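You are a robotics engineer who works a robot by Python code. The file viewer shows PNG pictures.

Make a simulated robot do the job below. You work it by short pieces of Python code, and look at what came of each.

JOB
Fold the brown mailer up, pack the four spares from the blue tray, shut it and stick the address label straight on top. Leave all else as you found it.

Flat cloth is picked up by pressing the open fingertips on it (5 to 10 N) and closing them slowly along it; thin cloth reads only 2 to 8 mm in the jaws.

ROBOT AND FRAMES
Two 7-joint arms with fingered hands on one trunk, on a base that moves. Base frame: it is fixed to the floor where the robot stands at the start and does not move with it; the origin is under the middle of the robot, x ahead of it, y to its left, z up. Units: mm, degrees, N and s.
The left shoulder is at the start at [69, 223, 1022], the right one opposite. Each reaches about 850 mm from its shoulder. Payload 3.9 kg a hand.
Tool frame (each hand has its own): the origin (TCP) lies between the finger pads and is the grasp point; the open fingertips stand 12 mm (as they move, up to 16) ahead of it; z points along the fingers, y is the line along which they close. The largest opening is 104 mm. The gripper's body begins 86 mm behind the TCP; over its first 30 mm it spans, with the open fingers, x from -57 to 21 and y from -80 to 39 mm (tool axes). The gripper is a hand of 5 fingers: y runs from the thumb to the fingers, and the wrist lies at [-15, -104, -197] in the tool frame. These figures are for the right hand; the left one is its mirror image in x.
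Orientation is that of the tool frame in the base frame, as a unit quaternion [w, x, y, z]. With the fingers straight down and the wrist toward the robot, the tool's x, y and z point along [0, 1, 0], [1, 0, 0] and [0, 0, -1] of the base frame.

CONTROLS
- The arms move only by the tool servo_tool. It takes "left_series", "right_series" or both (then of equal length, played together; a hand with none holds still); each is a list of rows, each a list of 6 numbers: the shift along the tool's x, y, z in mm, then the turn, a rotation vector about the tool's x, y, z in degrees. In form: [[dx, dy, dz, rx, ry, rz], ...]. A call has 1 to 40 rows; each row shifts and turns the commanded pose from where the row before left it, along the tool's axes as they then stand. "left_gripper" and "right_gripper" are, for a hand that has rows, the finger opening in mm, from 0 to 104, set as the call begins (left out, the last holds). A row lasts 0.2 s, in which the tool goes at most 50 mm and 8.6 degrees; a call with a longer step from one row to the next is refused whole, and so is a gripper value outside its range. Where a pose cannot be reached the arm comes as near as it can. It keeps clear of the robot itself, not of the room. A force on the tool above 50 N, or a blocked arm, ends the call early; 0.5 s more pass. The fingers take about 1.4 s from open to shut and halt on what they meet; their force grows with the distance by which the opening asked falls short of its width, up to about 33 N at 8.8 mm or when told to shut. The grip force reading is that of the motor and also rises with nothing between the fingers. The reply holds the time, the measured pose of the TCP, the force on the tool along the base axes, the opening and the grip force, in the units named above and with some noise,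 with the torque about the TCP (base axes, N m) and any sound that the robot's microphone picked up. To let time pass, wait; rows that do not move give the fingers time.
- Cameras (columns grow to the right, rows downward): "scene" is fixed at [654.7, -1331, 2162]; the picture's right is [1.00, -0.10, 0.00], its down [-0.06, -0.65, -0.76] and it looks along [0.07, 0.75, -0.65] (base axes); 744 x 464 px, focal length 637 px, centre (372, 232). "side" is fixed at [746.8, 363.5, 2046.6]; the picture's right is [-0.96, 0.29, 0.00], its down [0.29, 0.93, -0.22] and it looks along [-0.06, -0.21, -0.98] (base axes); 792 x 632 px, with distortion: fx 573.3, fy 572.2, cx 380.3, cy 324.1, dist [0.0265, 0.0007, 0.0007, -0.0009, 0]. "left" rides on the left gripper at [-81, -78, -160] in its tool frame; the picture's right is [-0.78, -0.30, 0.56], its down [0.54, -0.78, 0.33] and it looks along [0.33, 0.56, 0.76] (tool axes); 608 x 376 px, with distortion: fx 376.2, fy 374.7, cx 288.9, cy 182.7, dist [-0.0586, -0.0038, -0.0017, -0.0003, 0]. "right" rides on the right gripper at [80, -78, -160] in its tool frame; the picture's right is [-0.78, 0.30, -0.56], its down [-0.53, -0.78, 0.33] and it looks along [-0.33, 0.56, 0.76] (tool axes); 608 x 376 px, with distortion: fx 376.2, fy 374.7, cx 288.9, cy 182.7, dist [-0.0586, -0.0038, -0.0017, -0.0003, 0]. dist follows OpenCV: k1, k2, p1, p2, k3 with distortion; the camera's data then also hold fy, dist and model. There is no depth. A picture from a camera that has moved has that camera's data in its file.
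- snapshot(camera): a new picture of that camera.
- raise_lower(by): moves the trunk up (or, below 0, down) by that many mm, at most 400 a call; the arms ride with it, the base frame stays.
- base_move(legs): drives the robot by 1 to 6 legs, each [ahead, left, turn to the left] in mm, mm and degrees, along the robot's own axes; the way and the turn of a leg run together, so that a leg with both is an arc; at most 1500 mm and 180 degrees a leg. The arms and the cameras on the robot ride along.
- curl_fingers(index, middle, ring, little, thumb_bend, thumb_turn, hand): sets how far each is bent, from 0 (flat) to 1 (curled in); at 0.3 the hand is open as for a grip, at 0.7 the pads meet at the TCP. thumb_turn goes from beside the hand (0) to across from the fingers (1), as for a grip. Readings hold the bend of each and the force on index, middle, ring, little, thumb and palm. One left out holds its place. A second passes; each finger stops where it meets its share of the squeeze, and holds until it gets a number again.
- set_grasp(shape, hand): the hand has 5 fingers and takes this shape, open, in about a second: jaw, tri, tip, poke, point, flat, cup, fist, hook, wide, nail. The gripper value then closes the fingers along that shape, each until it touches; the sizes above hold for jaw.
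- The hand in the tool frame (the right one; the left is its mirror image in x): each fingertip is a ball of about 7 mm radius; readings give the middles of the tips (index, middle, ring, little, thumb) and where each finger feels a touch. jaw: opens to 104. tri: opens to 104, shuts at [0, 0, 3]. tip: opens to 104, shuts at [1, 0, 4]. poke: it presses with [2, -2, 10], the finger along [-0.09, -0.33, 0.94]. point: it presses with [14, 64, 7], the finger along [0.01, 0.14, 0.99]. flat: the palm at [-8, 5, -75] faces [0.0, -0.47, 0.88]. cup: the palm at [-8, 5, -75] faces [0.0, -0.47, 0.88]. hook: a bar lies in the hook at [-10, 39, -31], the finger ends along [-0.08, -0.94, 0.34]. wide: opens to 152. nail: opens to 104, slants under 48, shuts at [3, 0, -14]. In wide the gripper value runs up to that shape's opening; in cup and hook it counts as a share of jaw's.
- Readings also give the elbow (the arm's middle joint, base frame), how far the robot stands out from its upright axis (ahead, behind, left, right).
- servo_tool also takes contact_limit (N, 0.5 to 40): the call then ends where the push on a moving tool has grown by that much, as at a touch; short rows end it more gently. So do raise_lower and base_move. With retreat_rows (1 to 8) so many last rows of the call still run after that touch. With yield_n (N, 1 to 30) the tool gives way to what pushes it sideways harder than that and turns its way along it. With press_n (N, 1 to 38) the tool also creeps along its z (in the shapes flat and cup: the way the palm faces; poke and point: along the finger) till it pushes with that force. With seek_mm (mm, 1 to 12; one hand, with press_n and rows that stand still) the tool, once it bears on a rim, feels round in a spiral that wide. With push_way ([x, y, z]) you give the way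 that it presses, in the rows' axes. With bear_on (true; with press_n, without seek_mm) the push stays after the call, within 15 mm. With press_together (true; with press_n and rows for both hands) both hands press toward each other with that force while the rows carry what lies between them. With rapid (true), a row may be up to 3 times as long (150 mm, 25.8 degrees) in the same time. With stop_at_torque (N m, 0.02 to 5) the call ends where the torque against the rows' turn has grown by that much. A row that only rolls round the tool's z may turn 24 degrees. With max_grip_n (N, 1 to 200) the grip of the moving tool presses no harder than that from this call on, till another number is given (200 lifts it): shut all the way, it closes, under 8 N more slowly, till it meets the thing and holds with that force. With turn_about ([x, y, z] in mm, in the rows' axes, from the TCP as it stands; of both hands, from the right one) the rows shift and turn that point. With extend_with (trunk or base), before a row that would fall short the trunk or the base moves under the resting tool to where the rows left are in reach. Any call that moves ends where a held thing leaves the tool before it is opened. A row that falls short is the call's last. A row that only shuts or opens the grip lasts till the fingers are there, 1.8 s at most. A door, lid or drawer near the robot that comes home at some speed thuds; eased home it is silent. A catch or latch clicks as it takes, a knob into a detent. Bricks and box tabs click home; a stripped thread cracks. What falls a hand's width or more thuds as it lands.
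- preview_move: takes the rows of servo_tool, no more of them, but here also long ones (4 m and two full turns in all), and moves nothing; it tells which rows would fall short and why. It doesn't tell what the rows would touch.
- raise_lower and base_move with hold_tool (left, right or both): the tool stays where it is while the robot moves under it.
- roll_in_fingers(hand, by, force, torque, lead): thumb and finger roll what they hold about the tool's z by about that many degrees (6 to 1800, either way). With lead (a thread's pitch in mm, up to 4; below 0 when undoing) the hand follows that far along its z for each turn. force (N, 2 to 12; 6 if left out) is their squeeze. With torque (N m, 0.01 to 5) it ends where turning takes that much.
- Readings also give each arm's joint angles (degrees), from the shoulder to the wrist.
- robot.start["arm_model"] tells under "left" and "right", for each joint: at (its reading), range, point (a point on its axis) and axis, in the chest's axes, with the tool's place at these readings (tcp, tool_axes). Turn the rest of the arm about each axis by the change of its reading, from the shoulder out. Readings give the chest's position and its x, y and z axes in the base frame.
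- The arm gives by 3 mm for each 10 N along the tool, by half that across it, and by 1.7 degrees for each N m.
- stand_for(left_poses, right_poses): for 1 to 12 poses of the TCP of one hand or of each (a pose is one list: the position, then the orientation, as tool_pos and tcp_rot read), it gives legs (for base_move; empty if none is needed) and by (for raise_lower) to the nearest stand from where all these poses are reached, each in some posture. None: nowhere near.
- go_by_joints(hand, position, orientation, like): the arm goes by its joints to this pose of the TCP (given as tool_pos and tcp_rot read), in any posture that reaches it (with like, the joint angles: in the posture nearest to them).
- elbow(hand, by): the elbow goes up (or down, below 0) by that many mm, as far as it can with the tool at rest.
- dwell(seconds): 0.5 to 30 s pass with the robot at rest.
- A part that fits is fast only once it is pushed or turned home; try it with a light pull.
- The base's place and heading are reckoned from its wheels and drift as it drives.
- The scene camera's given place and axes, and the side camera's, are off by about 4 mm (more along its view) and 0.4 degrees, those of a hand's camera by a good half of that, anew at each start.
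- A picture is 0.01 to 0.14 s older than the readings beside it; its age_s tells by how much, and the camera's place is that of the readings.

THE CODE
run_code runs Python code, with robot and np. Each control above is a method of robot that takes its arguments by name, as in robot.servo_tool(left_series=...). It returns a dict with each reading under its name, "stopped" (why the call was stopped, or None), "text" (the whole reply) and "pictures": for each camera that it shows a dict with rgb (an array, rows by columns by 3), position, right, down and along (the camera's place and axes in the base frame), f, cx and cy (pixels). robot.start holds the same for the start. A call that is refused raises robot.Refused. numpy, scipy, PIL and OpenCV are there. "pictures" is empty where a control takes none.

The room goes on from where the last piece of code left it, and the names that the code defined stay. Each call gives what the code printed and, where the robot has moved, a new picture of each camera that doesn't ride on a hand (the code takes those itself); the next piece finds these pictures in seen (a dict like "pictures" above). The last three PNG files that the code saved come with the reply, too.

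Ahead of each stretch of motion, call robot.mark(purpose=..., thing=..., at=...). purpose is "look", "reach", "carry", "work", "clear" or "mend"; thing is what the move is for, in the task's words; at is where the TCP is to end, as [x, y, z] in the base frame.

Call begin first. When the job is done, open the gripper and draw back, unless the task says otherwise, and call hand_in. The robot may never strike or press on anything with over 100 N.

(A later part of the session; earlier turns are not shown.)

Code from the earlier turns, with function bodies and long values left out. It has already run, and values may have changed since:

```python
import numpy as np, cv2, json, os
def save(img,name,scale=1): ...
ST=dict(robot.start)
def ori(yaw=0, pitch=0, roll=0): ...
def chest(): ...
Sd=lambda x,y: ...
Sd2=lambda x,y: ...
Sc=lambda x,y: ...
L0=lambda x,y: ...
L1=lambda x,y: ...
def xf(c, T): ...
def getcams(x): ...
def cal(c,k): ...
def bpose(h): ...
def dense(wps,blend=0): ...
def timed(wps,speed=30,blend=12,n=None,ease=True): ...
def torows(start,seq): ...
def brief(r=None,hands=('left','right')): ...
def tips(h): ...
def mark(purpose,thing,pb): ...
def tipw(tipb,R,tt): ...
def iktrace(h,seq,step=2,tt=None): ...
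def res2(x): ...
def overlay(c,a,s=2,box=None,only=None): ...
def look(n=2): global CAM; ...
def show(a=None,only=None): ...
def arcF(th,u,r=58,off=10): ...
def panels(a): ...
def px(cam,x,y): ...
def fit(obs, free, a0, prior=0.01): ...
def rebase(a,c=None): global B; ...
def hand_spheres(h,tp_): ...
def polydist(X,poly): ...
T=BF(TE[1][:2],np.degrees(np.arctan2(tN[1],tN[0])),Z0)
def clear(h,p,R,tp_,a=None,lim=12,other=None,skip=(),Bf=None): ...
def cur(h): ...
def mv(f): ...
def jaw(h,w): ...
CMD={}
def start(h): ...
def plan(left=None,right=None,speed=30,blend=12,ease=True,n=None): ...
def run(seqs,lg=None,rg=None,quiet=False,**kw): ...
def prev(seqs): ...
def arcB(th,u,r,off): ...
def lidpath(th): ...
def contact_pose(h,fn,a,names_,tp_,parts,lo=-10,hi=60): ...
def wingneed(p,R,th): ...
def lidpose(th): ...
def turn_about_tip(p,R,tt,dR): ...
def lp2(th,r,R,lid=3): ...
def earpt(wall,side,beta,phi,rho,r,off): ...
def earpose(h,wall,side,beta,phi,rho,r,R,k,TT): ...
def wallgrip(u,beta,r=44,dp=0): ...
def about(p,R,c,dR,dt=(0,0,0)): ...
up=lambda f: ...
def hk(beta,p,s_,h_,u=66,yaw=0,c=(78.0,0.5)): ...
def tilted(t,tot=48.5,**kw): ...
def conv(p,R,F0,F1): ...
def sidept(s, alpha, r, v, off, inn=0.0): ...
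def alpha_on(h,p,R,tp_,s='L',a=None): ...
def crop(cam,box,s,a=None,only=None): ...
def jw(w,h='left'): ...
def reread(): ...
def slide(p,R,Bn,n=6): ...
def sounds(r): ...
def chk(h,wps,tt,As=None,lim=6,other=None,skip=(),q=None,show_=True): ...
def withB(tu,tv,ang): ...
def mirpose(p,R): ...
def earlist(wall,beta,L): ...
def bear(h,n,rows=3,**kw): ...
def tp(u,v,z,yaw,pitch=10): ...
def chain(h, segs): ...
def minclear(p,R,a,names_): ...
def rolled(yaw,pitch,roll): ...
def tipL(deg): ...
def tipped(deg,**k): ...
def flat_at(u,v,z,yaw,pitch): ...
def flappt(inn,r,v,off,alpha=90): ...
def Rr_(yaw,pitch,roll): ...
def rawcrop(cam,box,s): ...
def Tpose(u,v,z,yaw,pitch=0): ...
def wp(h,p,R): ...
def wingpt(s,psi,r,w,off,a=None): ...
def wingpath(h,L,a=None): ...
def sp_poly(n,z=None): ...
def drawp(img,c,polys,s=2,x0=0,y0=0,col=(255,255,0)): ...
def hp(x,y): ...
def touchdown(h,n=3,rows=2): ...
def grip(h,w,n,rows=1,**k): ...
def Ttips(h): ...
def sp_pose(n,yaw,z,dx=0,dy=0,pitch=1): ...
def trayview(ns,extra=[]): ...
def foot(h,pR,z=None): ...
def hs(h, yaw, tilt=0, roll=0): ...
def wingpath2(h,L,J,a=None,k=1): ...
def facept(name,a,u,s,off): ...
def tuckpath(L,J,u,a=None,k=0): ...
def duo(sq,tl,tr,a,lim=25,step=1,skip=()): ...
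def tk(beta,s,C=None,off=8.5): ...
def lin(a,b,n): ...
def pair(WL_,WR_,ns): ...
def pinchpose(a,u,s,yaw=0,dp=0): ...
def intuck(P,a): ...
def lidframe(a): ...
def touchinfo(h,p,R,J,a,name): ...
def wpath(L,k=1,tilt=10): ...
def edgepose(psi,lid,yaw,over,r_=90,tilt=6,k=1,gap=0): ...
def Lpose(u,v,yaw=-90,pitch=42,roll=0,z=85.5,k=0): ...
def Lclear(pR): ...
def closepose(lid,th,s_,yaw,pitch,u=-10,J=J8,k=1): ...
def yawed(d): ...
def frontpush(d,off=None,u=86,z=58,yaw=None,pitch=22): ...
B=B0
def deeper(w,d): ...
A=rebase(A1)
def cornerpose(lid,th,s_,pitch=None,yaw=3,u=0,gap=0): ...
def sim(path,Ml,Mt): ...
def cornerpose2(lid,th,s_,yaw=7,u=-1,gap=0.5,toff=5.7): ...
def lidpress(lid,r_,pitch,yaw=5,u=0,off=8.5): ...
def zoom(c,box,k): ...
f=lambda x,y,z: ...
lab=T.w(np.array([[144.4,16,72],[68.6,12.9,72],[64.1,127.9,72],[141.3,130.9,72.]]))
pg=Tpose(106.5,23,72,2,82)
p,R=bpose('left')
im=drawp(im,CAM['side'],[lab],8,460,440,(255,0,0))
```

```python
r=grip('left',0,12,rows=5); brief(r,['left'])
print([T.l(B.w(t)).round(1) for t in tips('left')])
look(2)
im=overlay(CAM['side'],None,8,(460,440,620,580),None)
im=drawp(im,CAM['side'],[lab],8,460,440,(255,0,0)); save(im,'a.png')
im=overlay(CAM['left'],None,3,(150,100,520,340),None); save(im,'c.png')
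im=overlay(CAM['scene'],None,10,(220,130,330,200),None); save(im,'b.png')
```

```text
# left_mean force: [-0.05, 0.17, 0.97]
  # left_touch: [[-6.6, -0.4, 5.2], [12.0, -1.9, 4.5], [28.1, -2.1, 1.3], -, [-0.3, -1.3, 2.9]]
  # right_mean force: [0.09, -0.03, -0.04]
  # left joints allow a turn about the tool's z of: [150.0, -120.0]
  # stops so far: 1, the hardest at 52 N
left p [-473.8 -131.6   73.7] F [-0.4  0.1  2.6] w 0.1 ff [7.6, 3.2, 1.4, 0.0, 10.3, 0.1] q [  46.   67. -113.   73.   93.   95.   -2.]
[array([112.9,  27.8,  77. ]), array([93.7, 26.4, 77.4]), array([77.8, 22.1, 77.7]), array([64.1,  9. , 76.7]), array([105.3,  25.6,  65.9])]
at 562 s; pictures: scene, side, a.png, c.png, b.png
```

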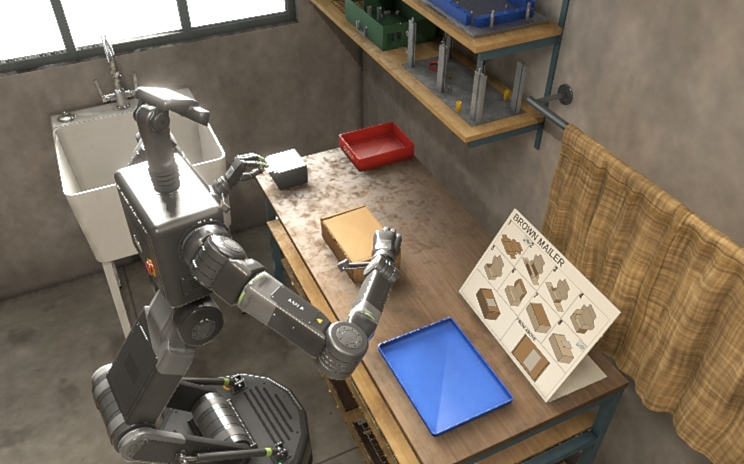

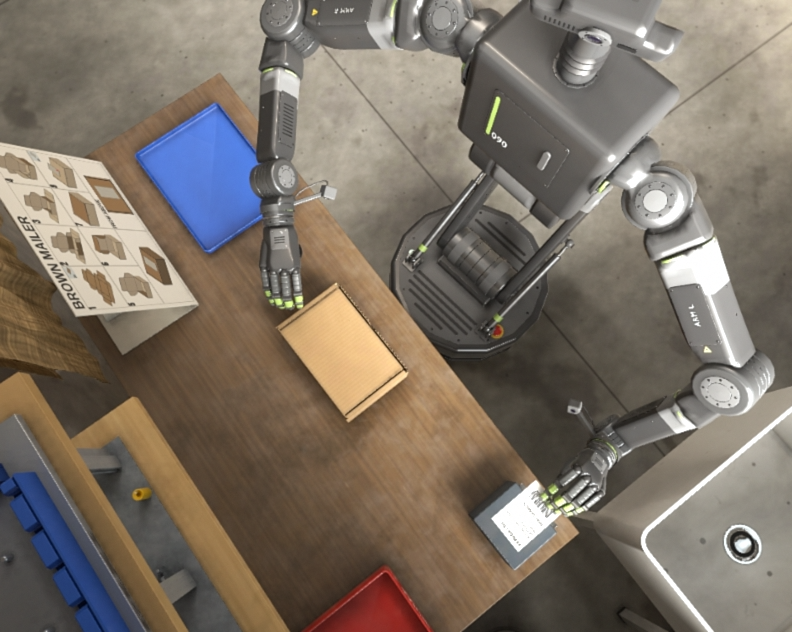

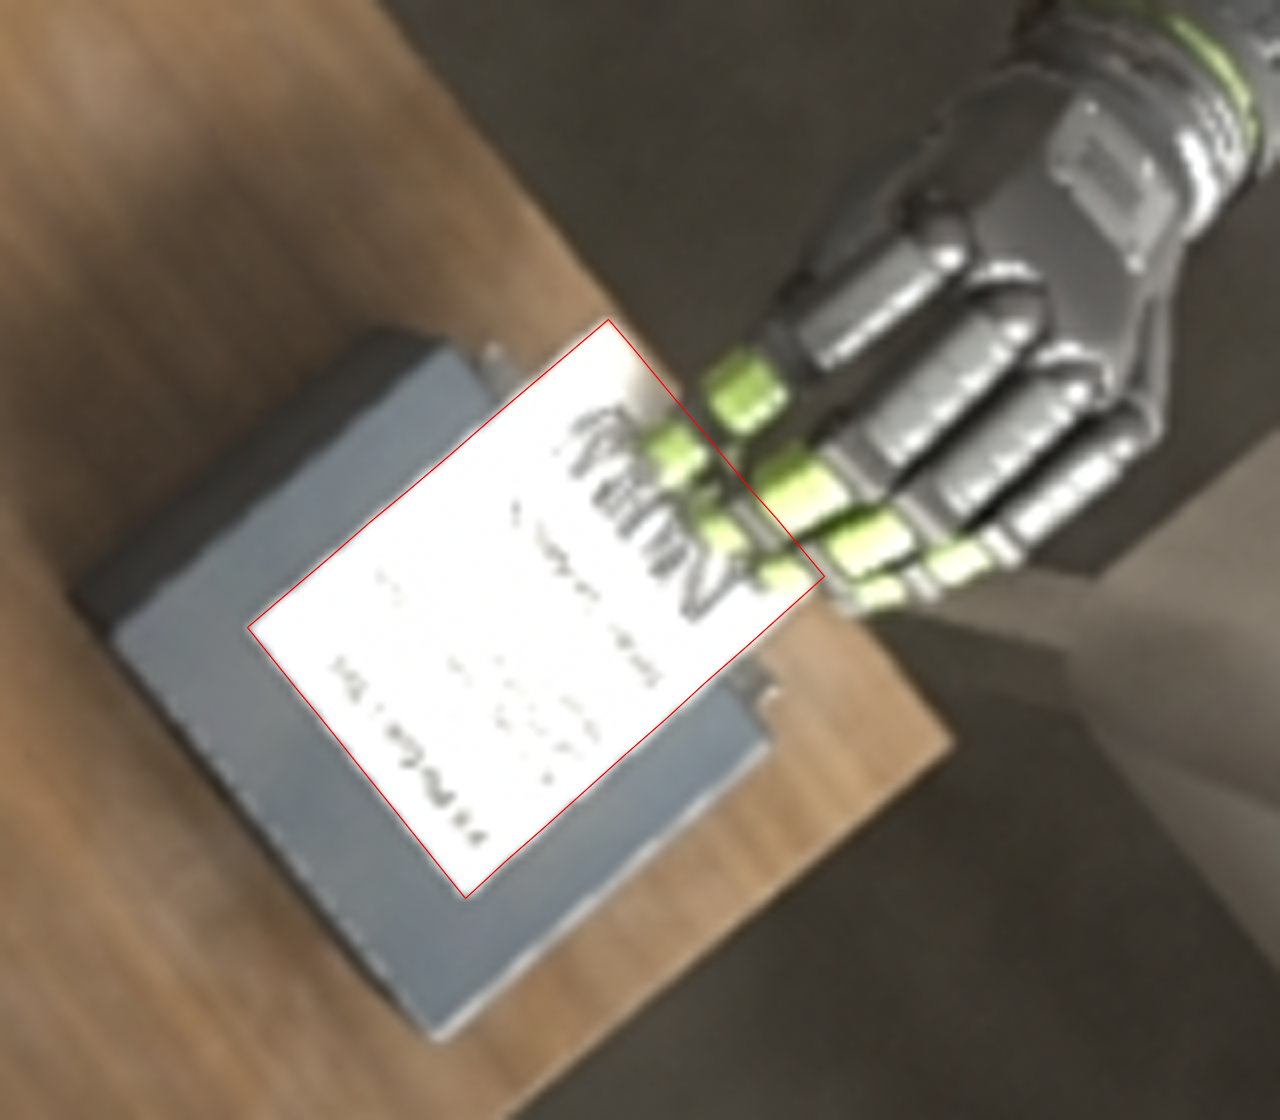

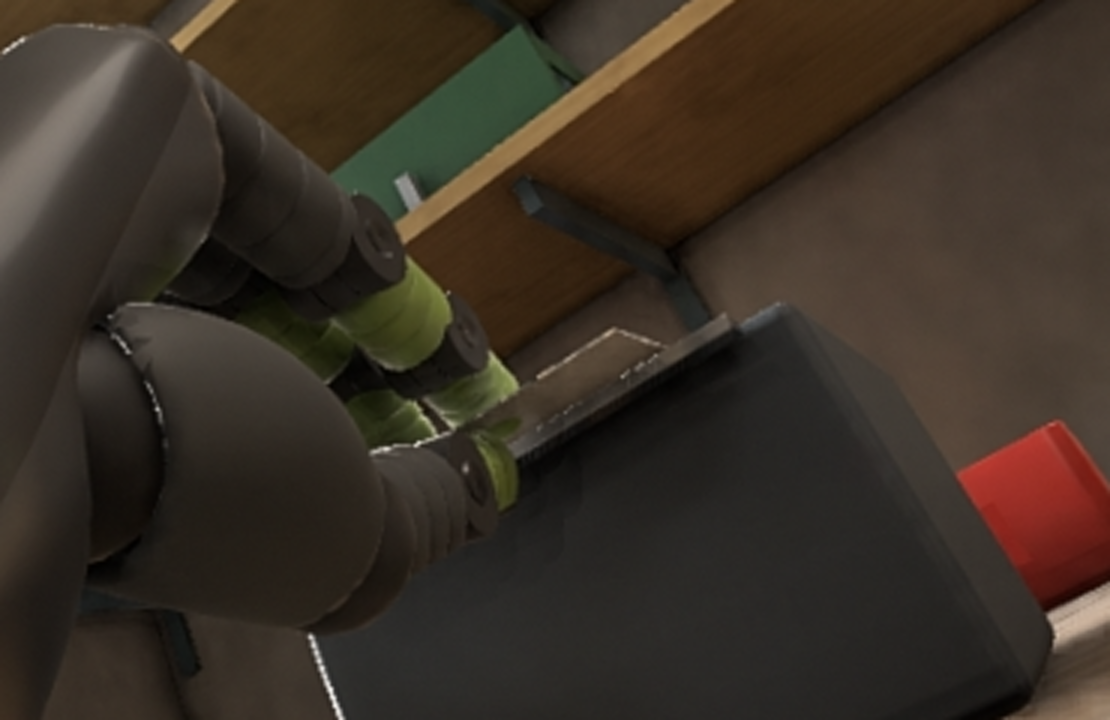

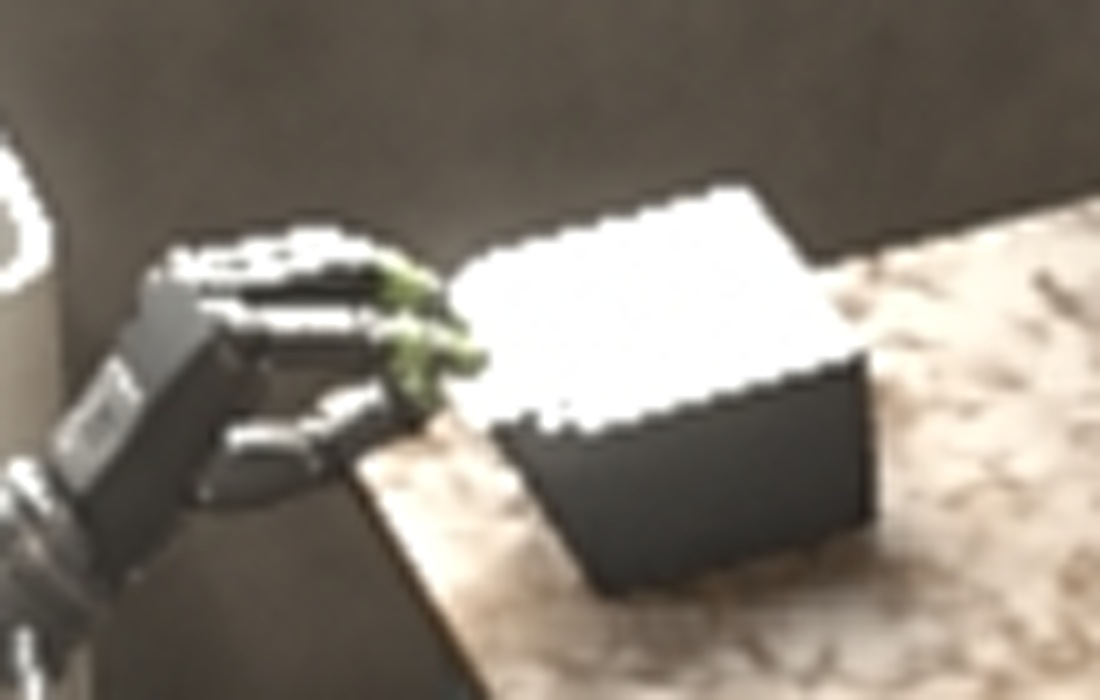

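```python
p,R=bpose('left'); pt=T.l(B.w(p)); print(pt)
w1=Tpose(pt[0]+1.0,pt[1]-30,pt[2]+9,2,82)
mark('work','address label',w1[0])
r=run(plan(left=[w1],speed=5),contact_limit=12)
print([T.l(B.w(t)).round(1) for t in tips('left')])
look(2)
im=overlay(CAM['side'],None,8,(460,440,620,580),None)
im=drawp(im,CAM['side'],[lab],8,460,440,(255,0,0)); save(im,'a.png')
im=overlay(CAM['left'],None,3,(150,100,520,340),None); save(im,'c.png')
im=overlay(CAM['scene'],None,10,(220,130,330,200),None); save(im,'b.png')
```

```text
[105.6  22.8  73.7]
left off aim by [-0.5 25.6 -9.5]
STOPPED: stopped in row 5 (left hand): the force on the tool changed by as much as was asked; the commanded pose now lies on the row's line, as far along as the tool got
  # left_touch: [[-6.6, -1.8, 4.9], [11.6, -0.5, 5.2], [28.3, -1.6, 0.8], -, [-0.7, -2.6, 1.8]]
  # left joints allow a turn about the tool's z of: [150.0, -120.0]
  # stops so far: 1, the hardest at 52 N
  # stopped in row 5 (left hand): the force on the tool changed by as much as was asked; the commanded pose now lies on the row's line, as far along as the tool got
left p [-474.  -136.    73.2] F [ 0.2 -1.7  1.5] w 0.1 ff [7.1, 3.9, 1.6, 0.1, 11.1, 0.1] q [  46.   68. -112.   74.   92.   95.   -2.]
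[array([112.6,  23.9,  75.4]), array([94.9, 22.7, 76.2]), array([77.6, 17.9, 77. ]), array([63.9,  4.9, 75.9]), array([105.2,  21.1,  65.3])]
at 564 s; pictures: scene, side, a.png, c.png, b.png
```

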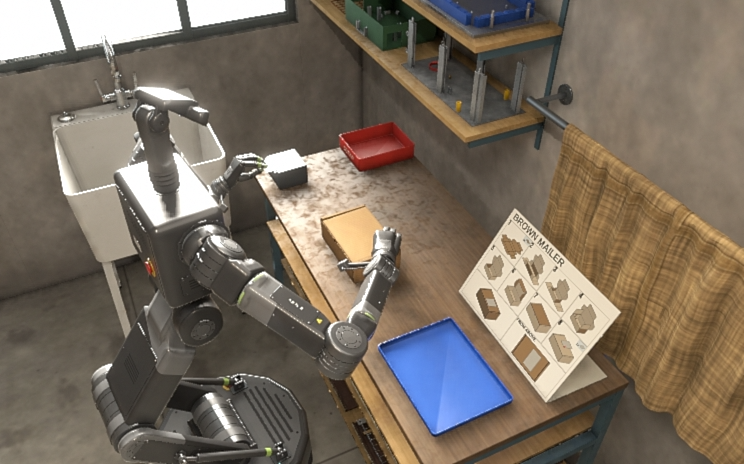

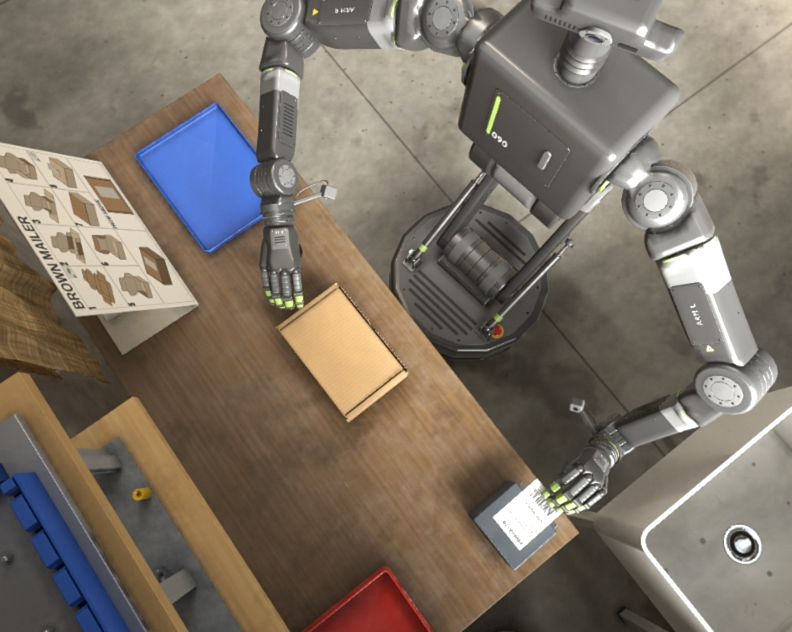

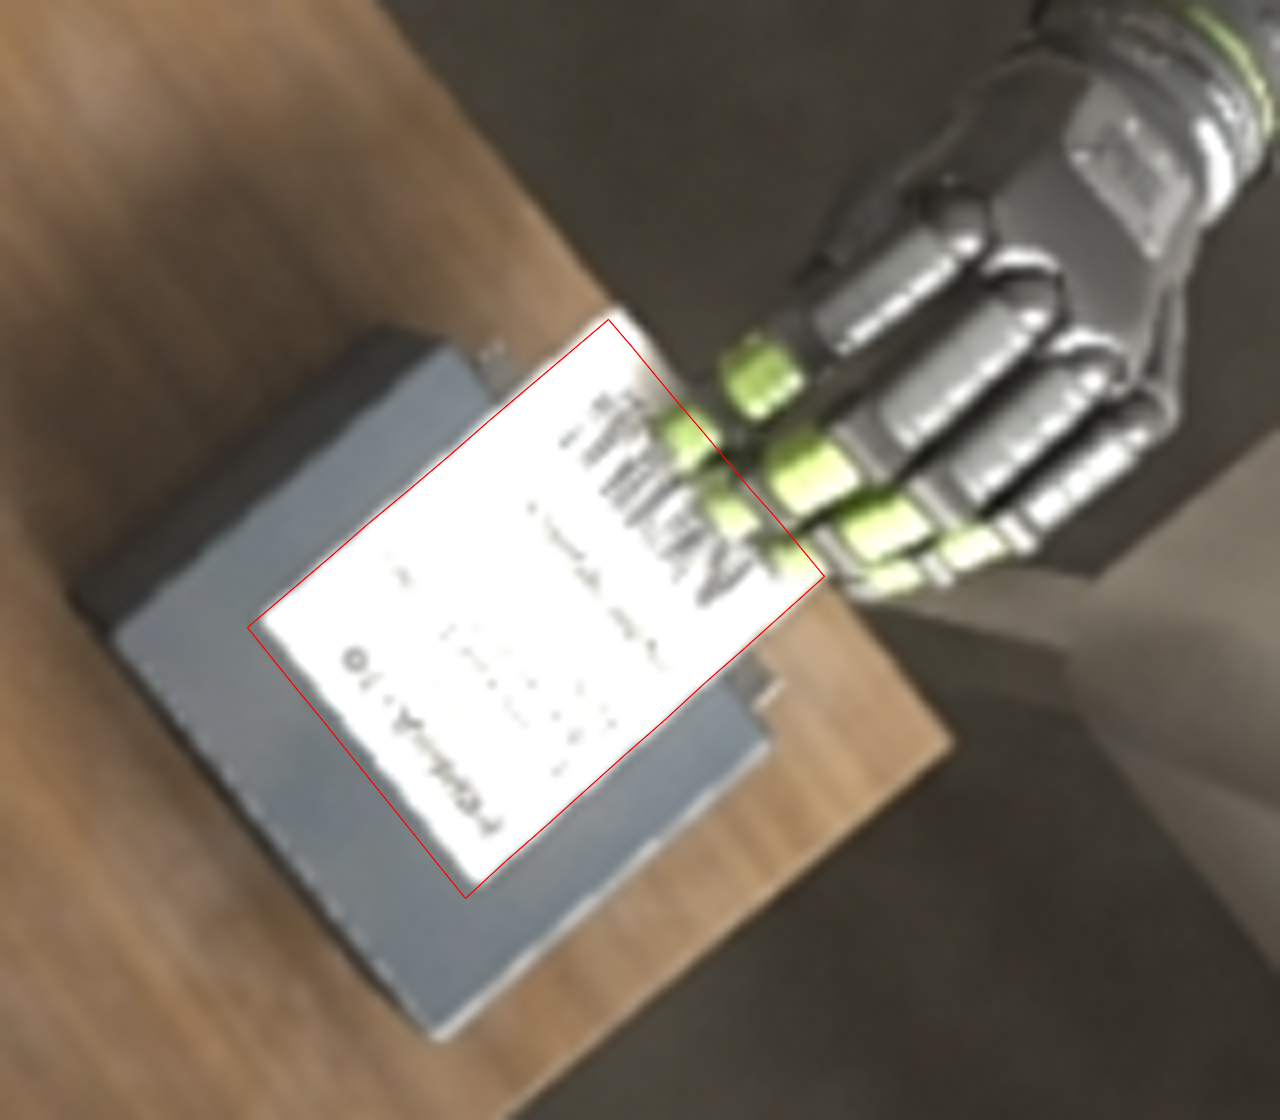

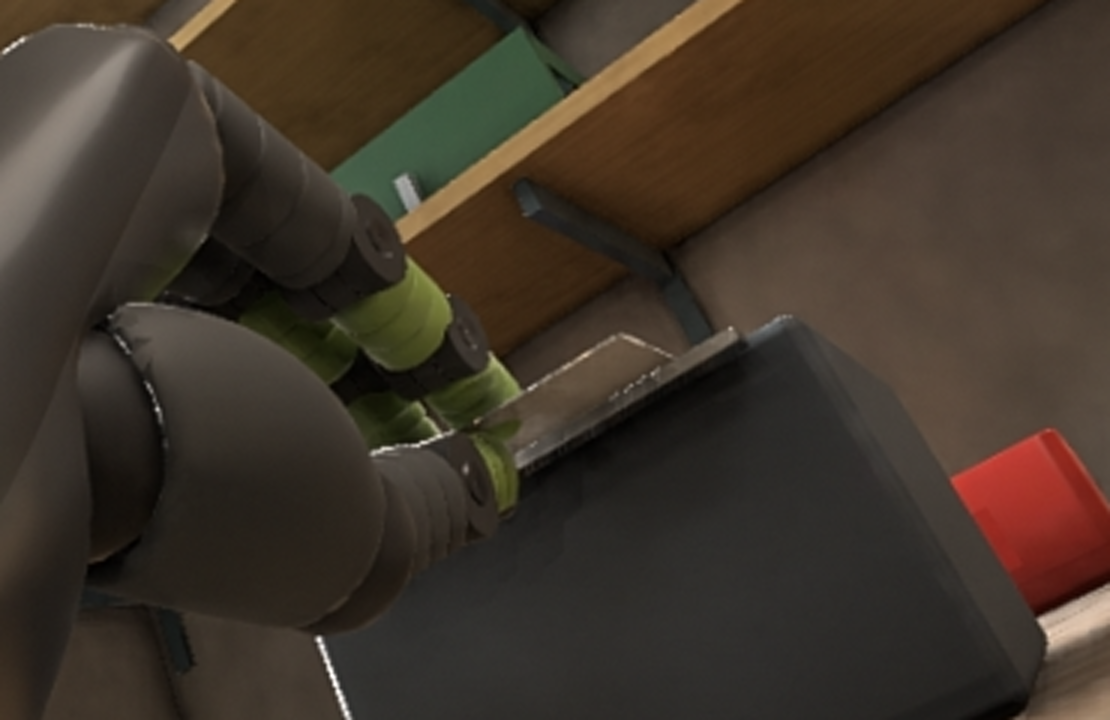

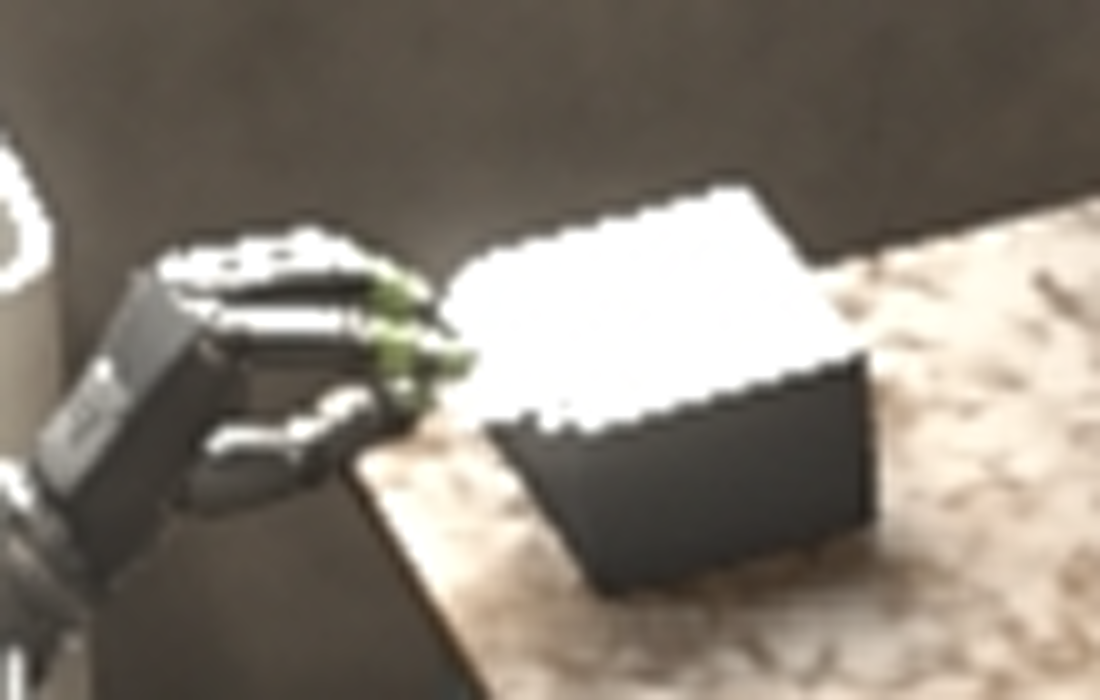

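```python
p,R=bpose('left'); pt=T.l(B.w(p)); print(pt)
w1=Tpose(pt[0]+1.0,pt[1]-30,pt[2]+30,2,82)
mark('carry','address label',w1[0])
r=run(plan(left=[w1],speed=6),contact_limit=14)
print([T.l(B.w(t)).round(1) for t in tips('left')])
look(2)
im=overlay(CAM['side'],None,8,(460,440,620,580),None)
im=drawp(im,CAM['side'],[lab],8,460,440,(255,0,0)); save(im,'a.png')
im=overlay(CAM['left'],None,3,(150,100,520,340),None); save(im,'c.png')
im=overlay(CAM['scene'],None,10,(220,130,330,200),None); save(im,'b.png')
```

```text
[105.4  18.4  73.2]
left off aim by [ 0.2 -0.6 -3. ]
  # left_touch: [[-7.3, -1.6, 3.7], [10.4, -1.7, 3.1], -, -, [-1.9, -1.3, 2.8]]
  # left joints allow a turn about the tool's z of: [160.0, -120.0]
  # stops so far: 1, the hardest at 52 N
left p [-473.5 -166.6  100.2] F [0.2 1.2 0.1] w 0.1 ff [6.9, 4.1, 0.0, 0.0, 10.9, 0.0] q [  46.   75. -112.   82.   89.   96.   -4.]
[array([114.7,  -7.2, 103. ]), array([ 95.6,  -8.5, 103.3]), array([ 79.3, -13.2, 101.6]), array([ 65. , -25.6, 102.6]), array([107.2, -11.5,  93.4])]
at 567 s; pictures: scene, side, a.png, c.png, b.png
```

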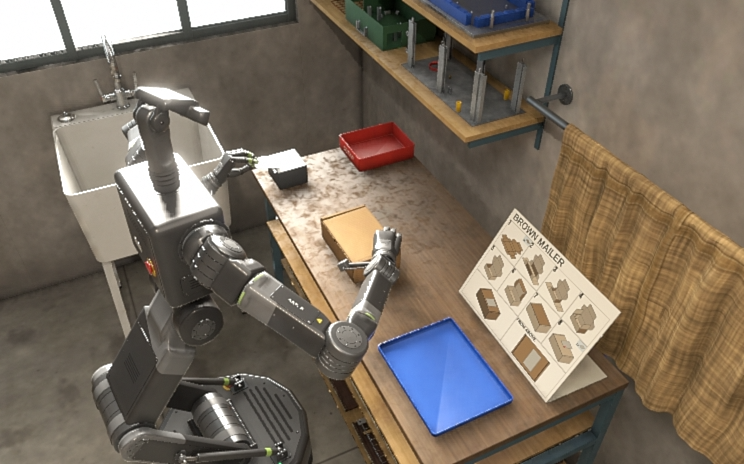

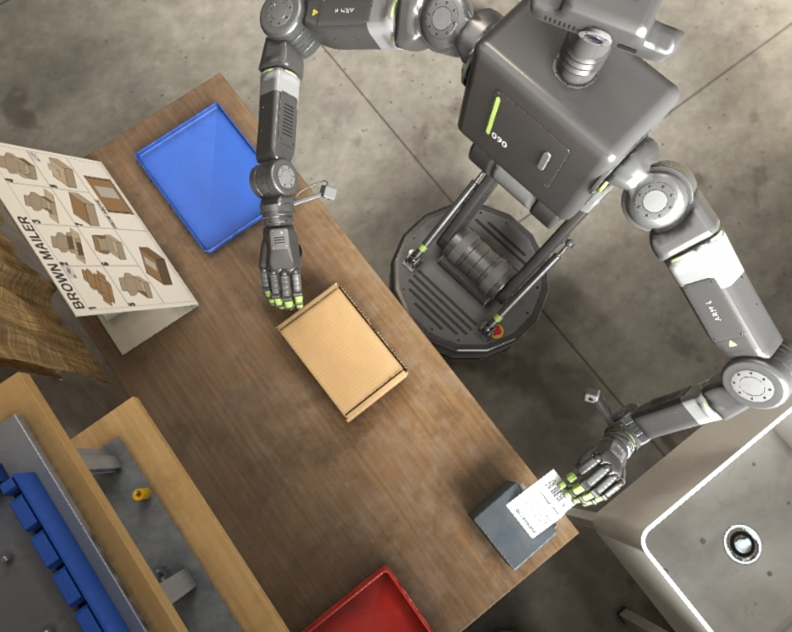

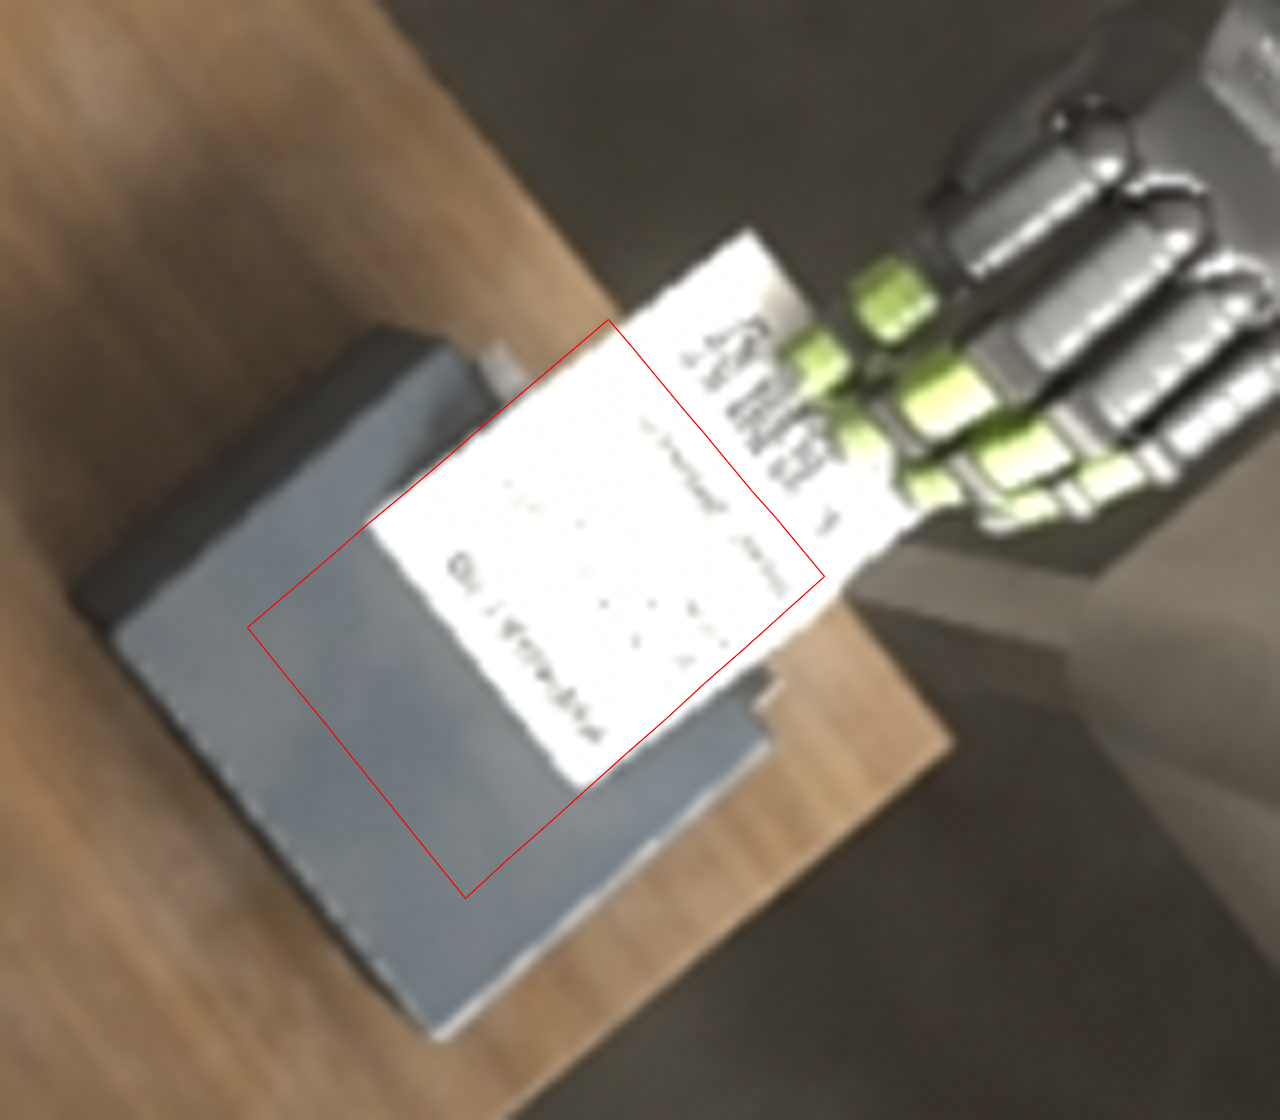

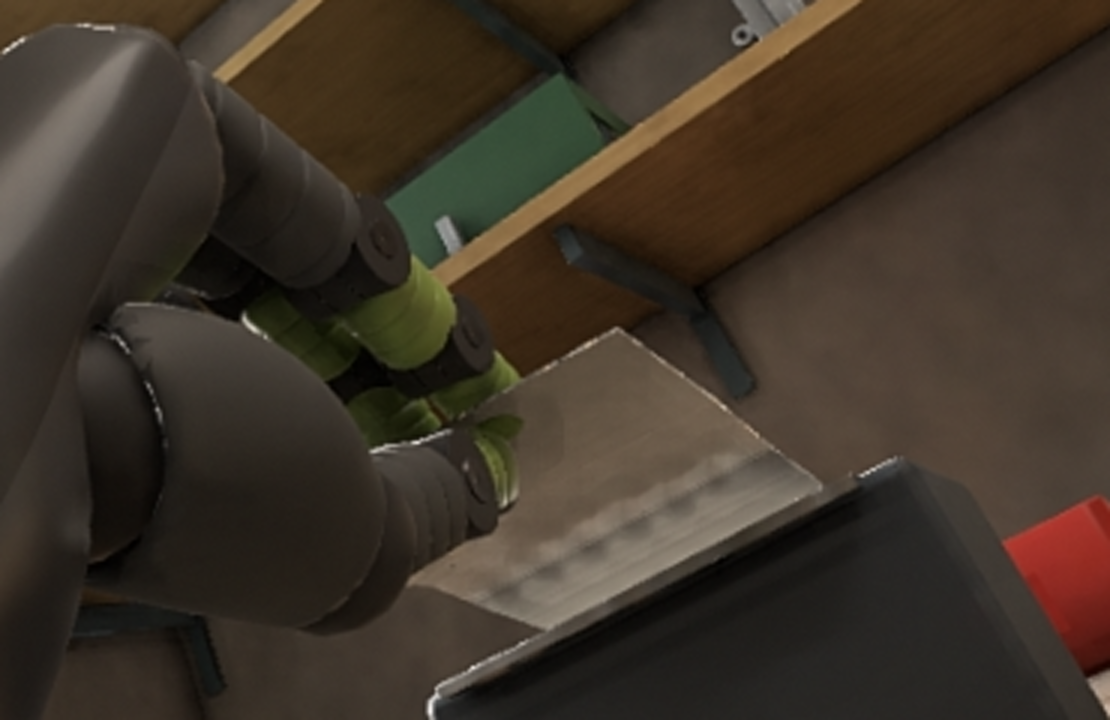

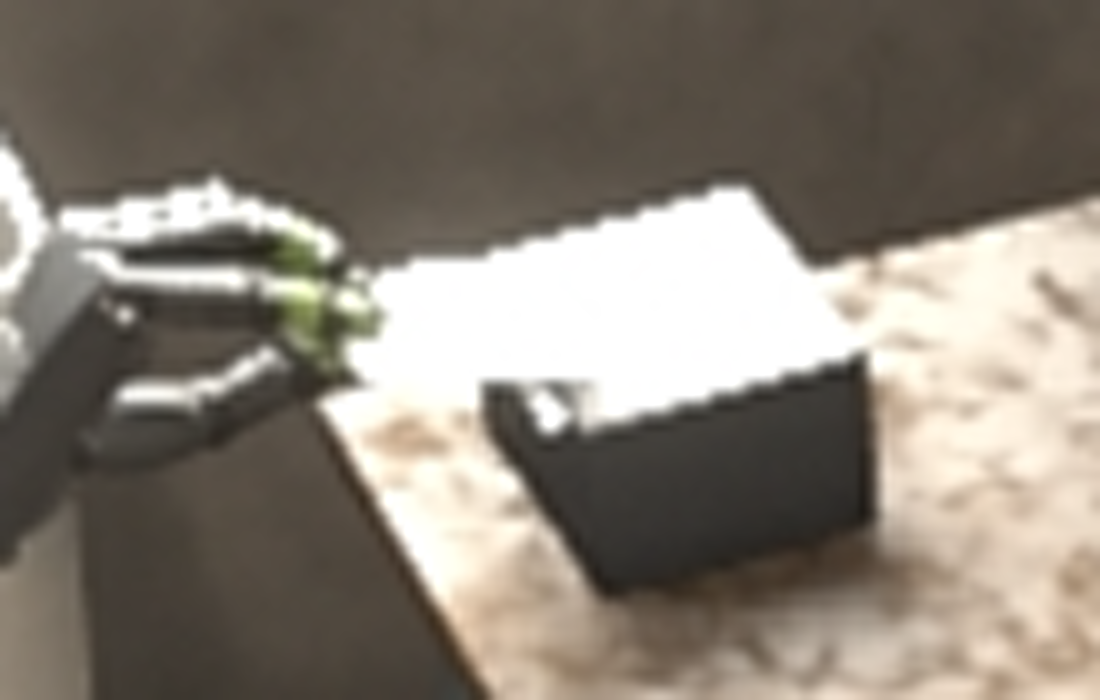

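```python
TL=np.array(ST['left_fingertips']); print(TL)
for pitch in (55,62,70,76,82):
    for z in (100,108,116,124):
        print('pitch',pitch,'z',z,end=' ')
        chk('left',[(np.array([10,-46,z]),ori(0,pitch))],TL,A,lim=12,q=np.array([20,40,-80,90,60,60,0.]))
```

```text
[[ -8.3   3.4   4.3]
 [ 10.9   3.6   3.6]
 [ 27.3   1.5  -0.2]
 [ 42.    0.9 -12.2]
 [ -0.6  -6.7   1.6]]
pitch 55 z 100 0 [ 10 -46 100] q [  24   19  -68  110  121   64 -100] err 0 0 elb [-272 -408   95] {'thumb/front': 4, 'thumb_tip/front': 5, 'thumb_tip/lid': 10, 'thumb_tip/tuck': 10, 'thumb/lid': 11, 'thumb/tuck': 11}
pitch 55 z 108 0 [ 10 -46 108] q [  24   19  -68  111  122   65 -101] err 0 0 elb [-273 -404   97] {}
pitch 55 z 116 0 [ 10 -46 116] q [  25   20  -68  112  123   66 -102] err 0 0 elb [-274 -400   99] {}
pitch 55 z 124 0 [ 10 -46 124] q [  26   20  -68  113  125   67 -103] err 0 0 elb [-275 -396  102] {}
pitch 62 z 100 0 [ 10 -46 100] q [ 19  18 -65 106 107  59 -92] err 0 0 elb [-262 -429   84] {'thumb/front': 0, 'thumb_tip/front': 1, 'thumb/lid': 7, 'thumb_tip/lid': 7, 'thumb/tuck': 7, 'thumb_tip/tuck': 7}
pitch 62 z 108 0 [ 10 -46 108] q [ 20  18 -65 107 109  60 -94] err 0 0 elb [-264 -425   86] {'thumb/front': 8, 'thumb_tip/front': 9}
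pitch 62 z 116 0 [ 10 -46 116] q [ 21  18 -66 108 110  61 -95] err 0 0 elb [-266 -421   88] {}
pitch 62 z 124 0 [ 10 -46 124] q [ 22  19 -66 110 112  61 -96] err 0 0 elb [-267 -417   90] {}
pitch 70 z 100 0 [ 10 -46 100] q [ 14  16 -61 100  90  55 -81] err 0 0 elb [-247 -449   74] {'thumb/front': -4, 'thumb_tip/front': -4, 'thumb/lid': 2, 'thumb/tuck': 2, 'thumb_tip/lid': 3, 'thumb_tip/tuck': 3}
pitch 70 z 108 0 [ 10 -46 108] q [ 15  16 -61 102  92  55 -83] err 0 0 elb [-249 -447   76] {'thumb/front': 4, 'thumb_tip/front': 4, 'thumb/lid': 9, 'thumb/tuck': 9, 'thumb_tip/lid': 10, 'thumb_tip/tuck': 10}
pitch 70 z 116 0 [ 10 -46 116] q [ 16  16 -62 103  94  56 -85] err 0 0 elb [-251 -444   77] {'thumb/front': 12}
pitch 70 z 124 0 [ 10 -46 124] q [ 16  17 -62 104  95  56 -86] err 0 0 elb [-253 -440   78] {}
pitch 76 z 100 0 [ 10 -46 100] q [ 13  14 -60  95  78  56 -72] err 0 0 elb [-238 -455   71] {'thumb/front': -7, 'thumb_tip/front': -6, 'thumb/lid': -1, 'thumb_tip/lid': -1, 'thumb/tuck': -1, 'thumb_tip/tuck': -1}
pitch 76 z 108 0 [ 10 -46 108] q [ 13  14 -60  97  80  55 -73] err 0 0 elb [-240 -454   71] {'thumb/front': 1, 'thumb_tip/front': 1, 'thumb/lid': 6, 'thumb_tip/lid': 6, 'thumb/tuck': 6, 'thumb_tip/tuck': 6}
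pitch 76 z 116 0 [ 10 -46 116] q [ 14  15 -60  98  81  55 -75] err 0 0 elb [-241 -452   72] {'thumb/front': 7, 'thumb_tip/front': 9}
pitch 76 z 124 0 [ 10 -46 124] q [ 14  15 -60 100  83  55 -77] err 0 0 elb [-243 -450   73] {}
pitch 82 z 100 0 [ 10 -46 100] q [ 13  13 -60  90  69  59 -63] err 0 0 elb [-231 -452   70] {'thumb/front': -7, 'thumb_tip/front': -7, 'thumb/lid': -5, 'thumb/tuck': -5, 'thumb_tip/lid': -4, 'thumb_tip/tuck': -4}
pitch 82 z 108 0 [ 10 -46 108] q [ 13  13 -59  91  70  58 -65] err 0 0 elb [-233 -452   70] {'thumb/front': -2, 'thumb_tip/front': -1, 'thumb/lid': 3, 'thumb_tip/lid': 3, 'thumb/tuck': 3, 'thumb_tip/tuck': 3}
pitch 82 z 116 0 [ 10 -46 116] q [ 14  13 -59  93  71  58 -66] err 0 0 elb [-234 -452   71] {'thumb/front': 2, 'thumb_tip/front': 7, 'thumb/lid': 10, 'thumb/tuck': 10, 'thumb_tip/lid': 11, 'thumb_tip/tuck': 11}
pitch 82 z 124 0 [ 10 -46 124] q [ 14  14 -59  94  72  57 -68] err 0 0 elb [-236 -451   71] {'thumb/front': 9}
at 567 s; pictures: none, as the robot has not moved
```

```python
p,R=bpose('left')
wps=[(np.array([-462,-175,142.]),R),(np.array([-220,-110,165.]),ori(0,80)),(np.array([10,-46,146.]),ori(0,78))]
sq=plan(left=wps,speed=32,blend=40)
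print(len(sq['left']))
print(prev(sq))
q=chk('left',sq['left'][::3]+[sq['left'][-1]],TL,A,lim=15)
```

```text
19
every row is in reach
True
0 [-468 -167  111] q [ 21  77 -80  85  82  88  -4] err 0 0 elb [-482 -528  297] {}
1 [-408 -160  146] q [  9  80 -65 101  82  82 -16] err 0 0 elb [-484 -545  311] {}
2 [-320 -137  155] q [  3  72 -54 112  82  73 -32] err 0 0 elb [-471 -546  268] {}
3 [-231 -113  162] q [  3  58 -48 118  83  61 -49] err 0 0 elb [-435 -538  197] {}
4 [-142  -88  158] q [  5  40 -48 117  82  53 -64] err 0 0 elb [-365 -519  123] {}
5 [-52 -63 151] q [  8  23 -51 110  80  49 -74] err 0 0 elb [-283 -490   79] {}
6 [ 10 -46 146] q [ 12  13 -55 102  79  51 -78] err 0 0 elb [-231 -461   68] {}
7 [ 10 -46 146] q [ 12  13 -56 102  80  51 -78] err 0 0 elb [-233 -459   69] {}
at 567 s; pictures: scene, side
```

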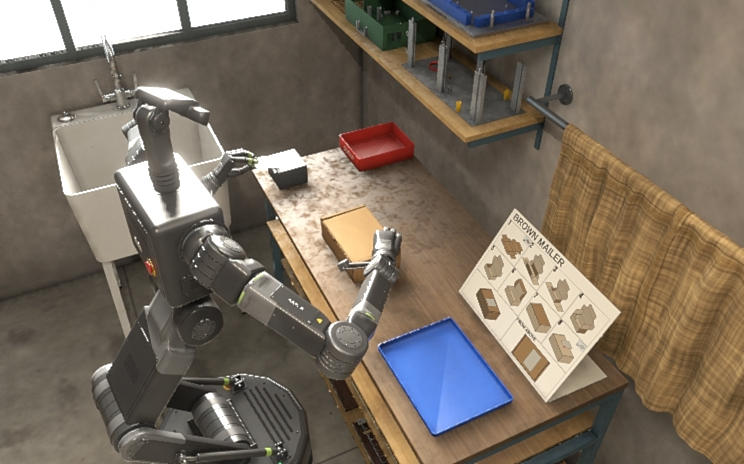

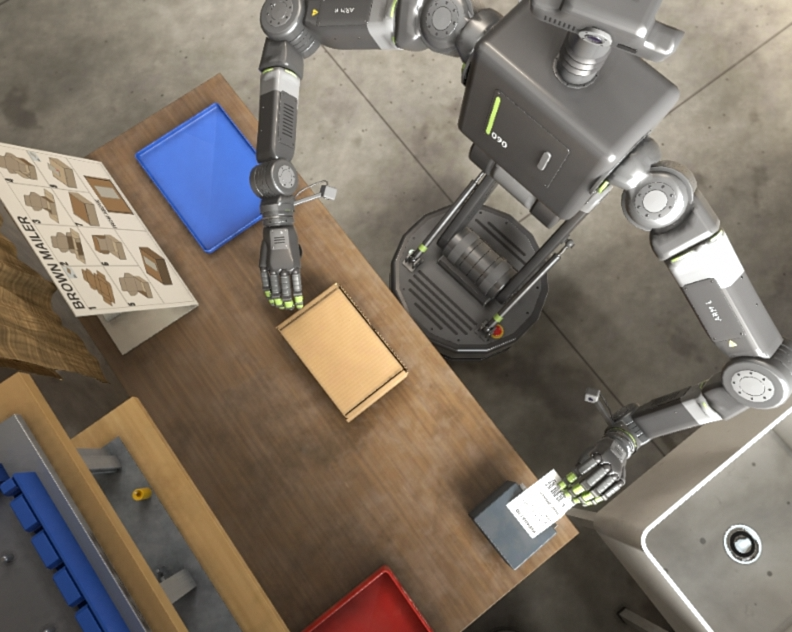

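```python
p,R=bpose('left')
wps=[(np.array([-470,-178,156.]),R),(np.array([-220,-110,178.]),ori(0,80)),(np.array([8,-48,160.]),ori(0,78))]
sq=plan(left=wps,speed=30,blend=30)
mark('carry','address label',wps[-1][0])
r=run(sq)
look(3)
save(overlay(CAM['side'],None,7,(255,265,435,435),None),'a.png')
save(overlay(CAM['scene'],None,9,(270,170,410,290),None),'b.png')
save(np.vstack([overlay(CAM[k],None,2,None,None) for k in('left','right')]),'c.png')
```

```text
left off aim by [-2.4  1.4 -0.3]
  # left_touch: [[-5.9, -0.2, 4.0], [10.0, -1.7, 3.3], -, -, [0.3, -1.4, 2.2]]
  # left joints allow a turn about the tool's z of: [110.0, -120.0]
  # stops so far: 1, the hardest at 52 N
left p [  5.6 -46.6 159.7] F [ 0.5 -0.2  0.5] w 0.1 ff [6.6, 3.5, 0.0, 0.0, 10.1, 0.1] q [  50.   22. -101.  105.  110.   90.  -77.]
at 572 s; pictures: scene, side, a.png, b.png, c.png
```

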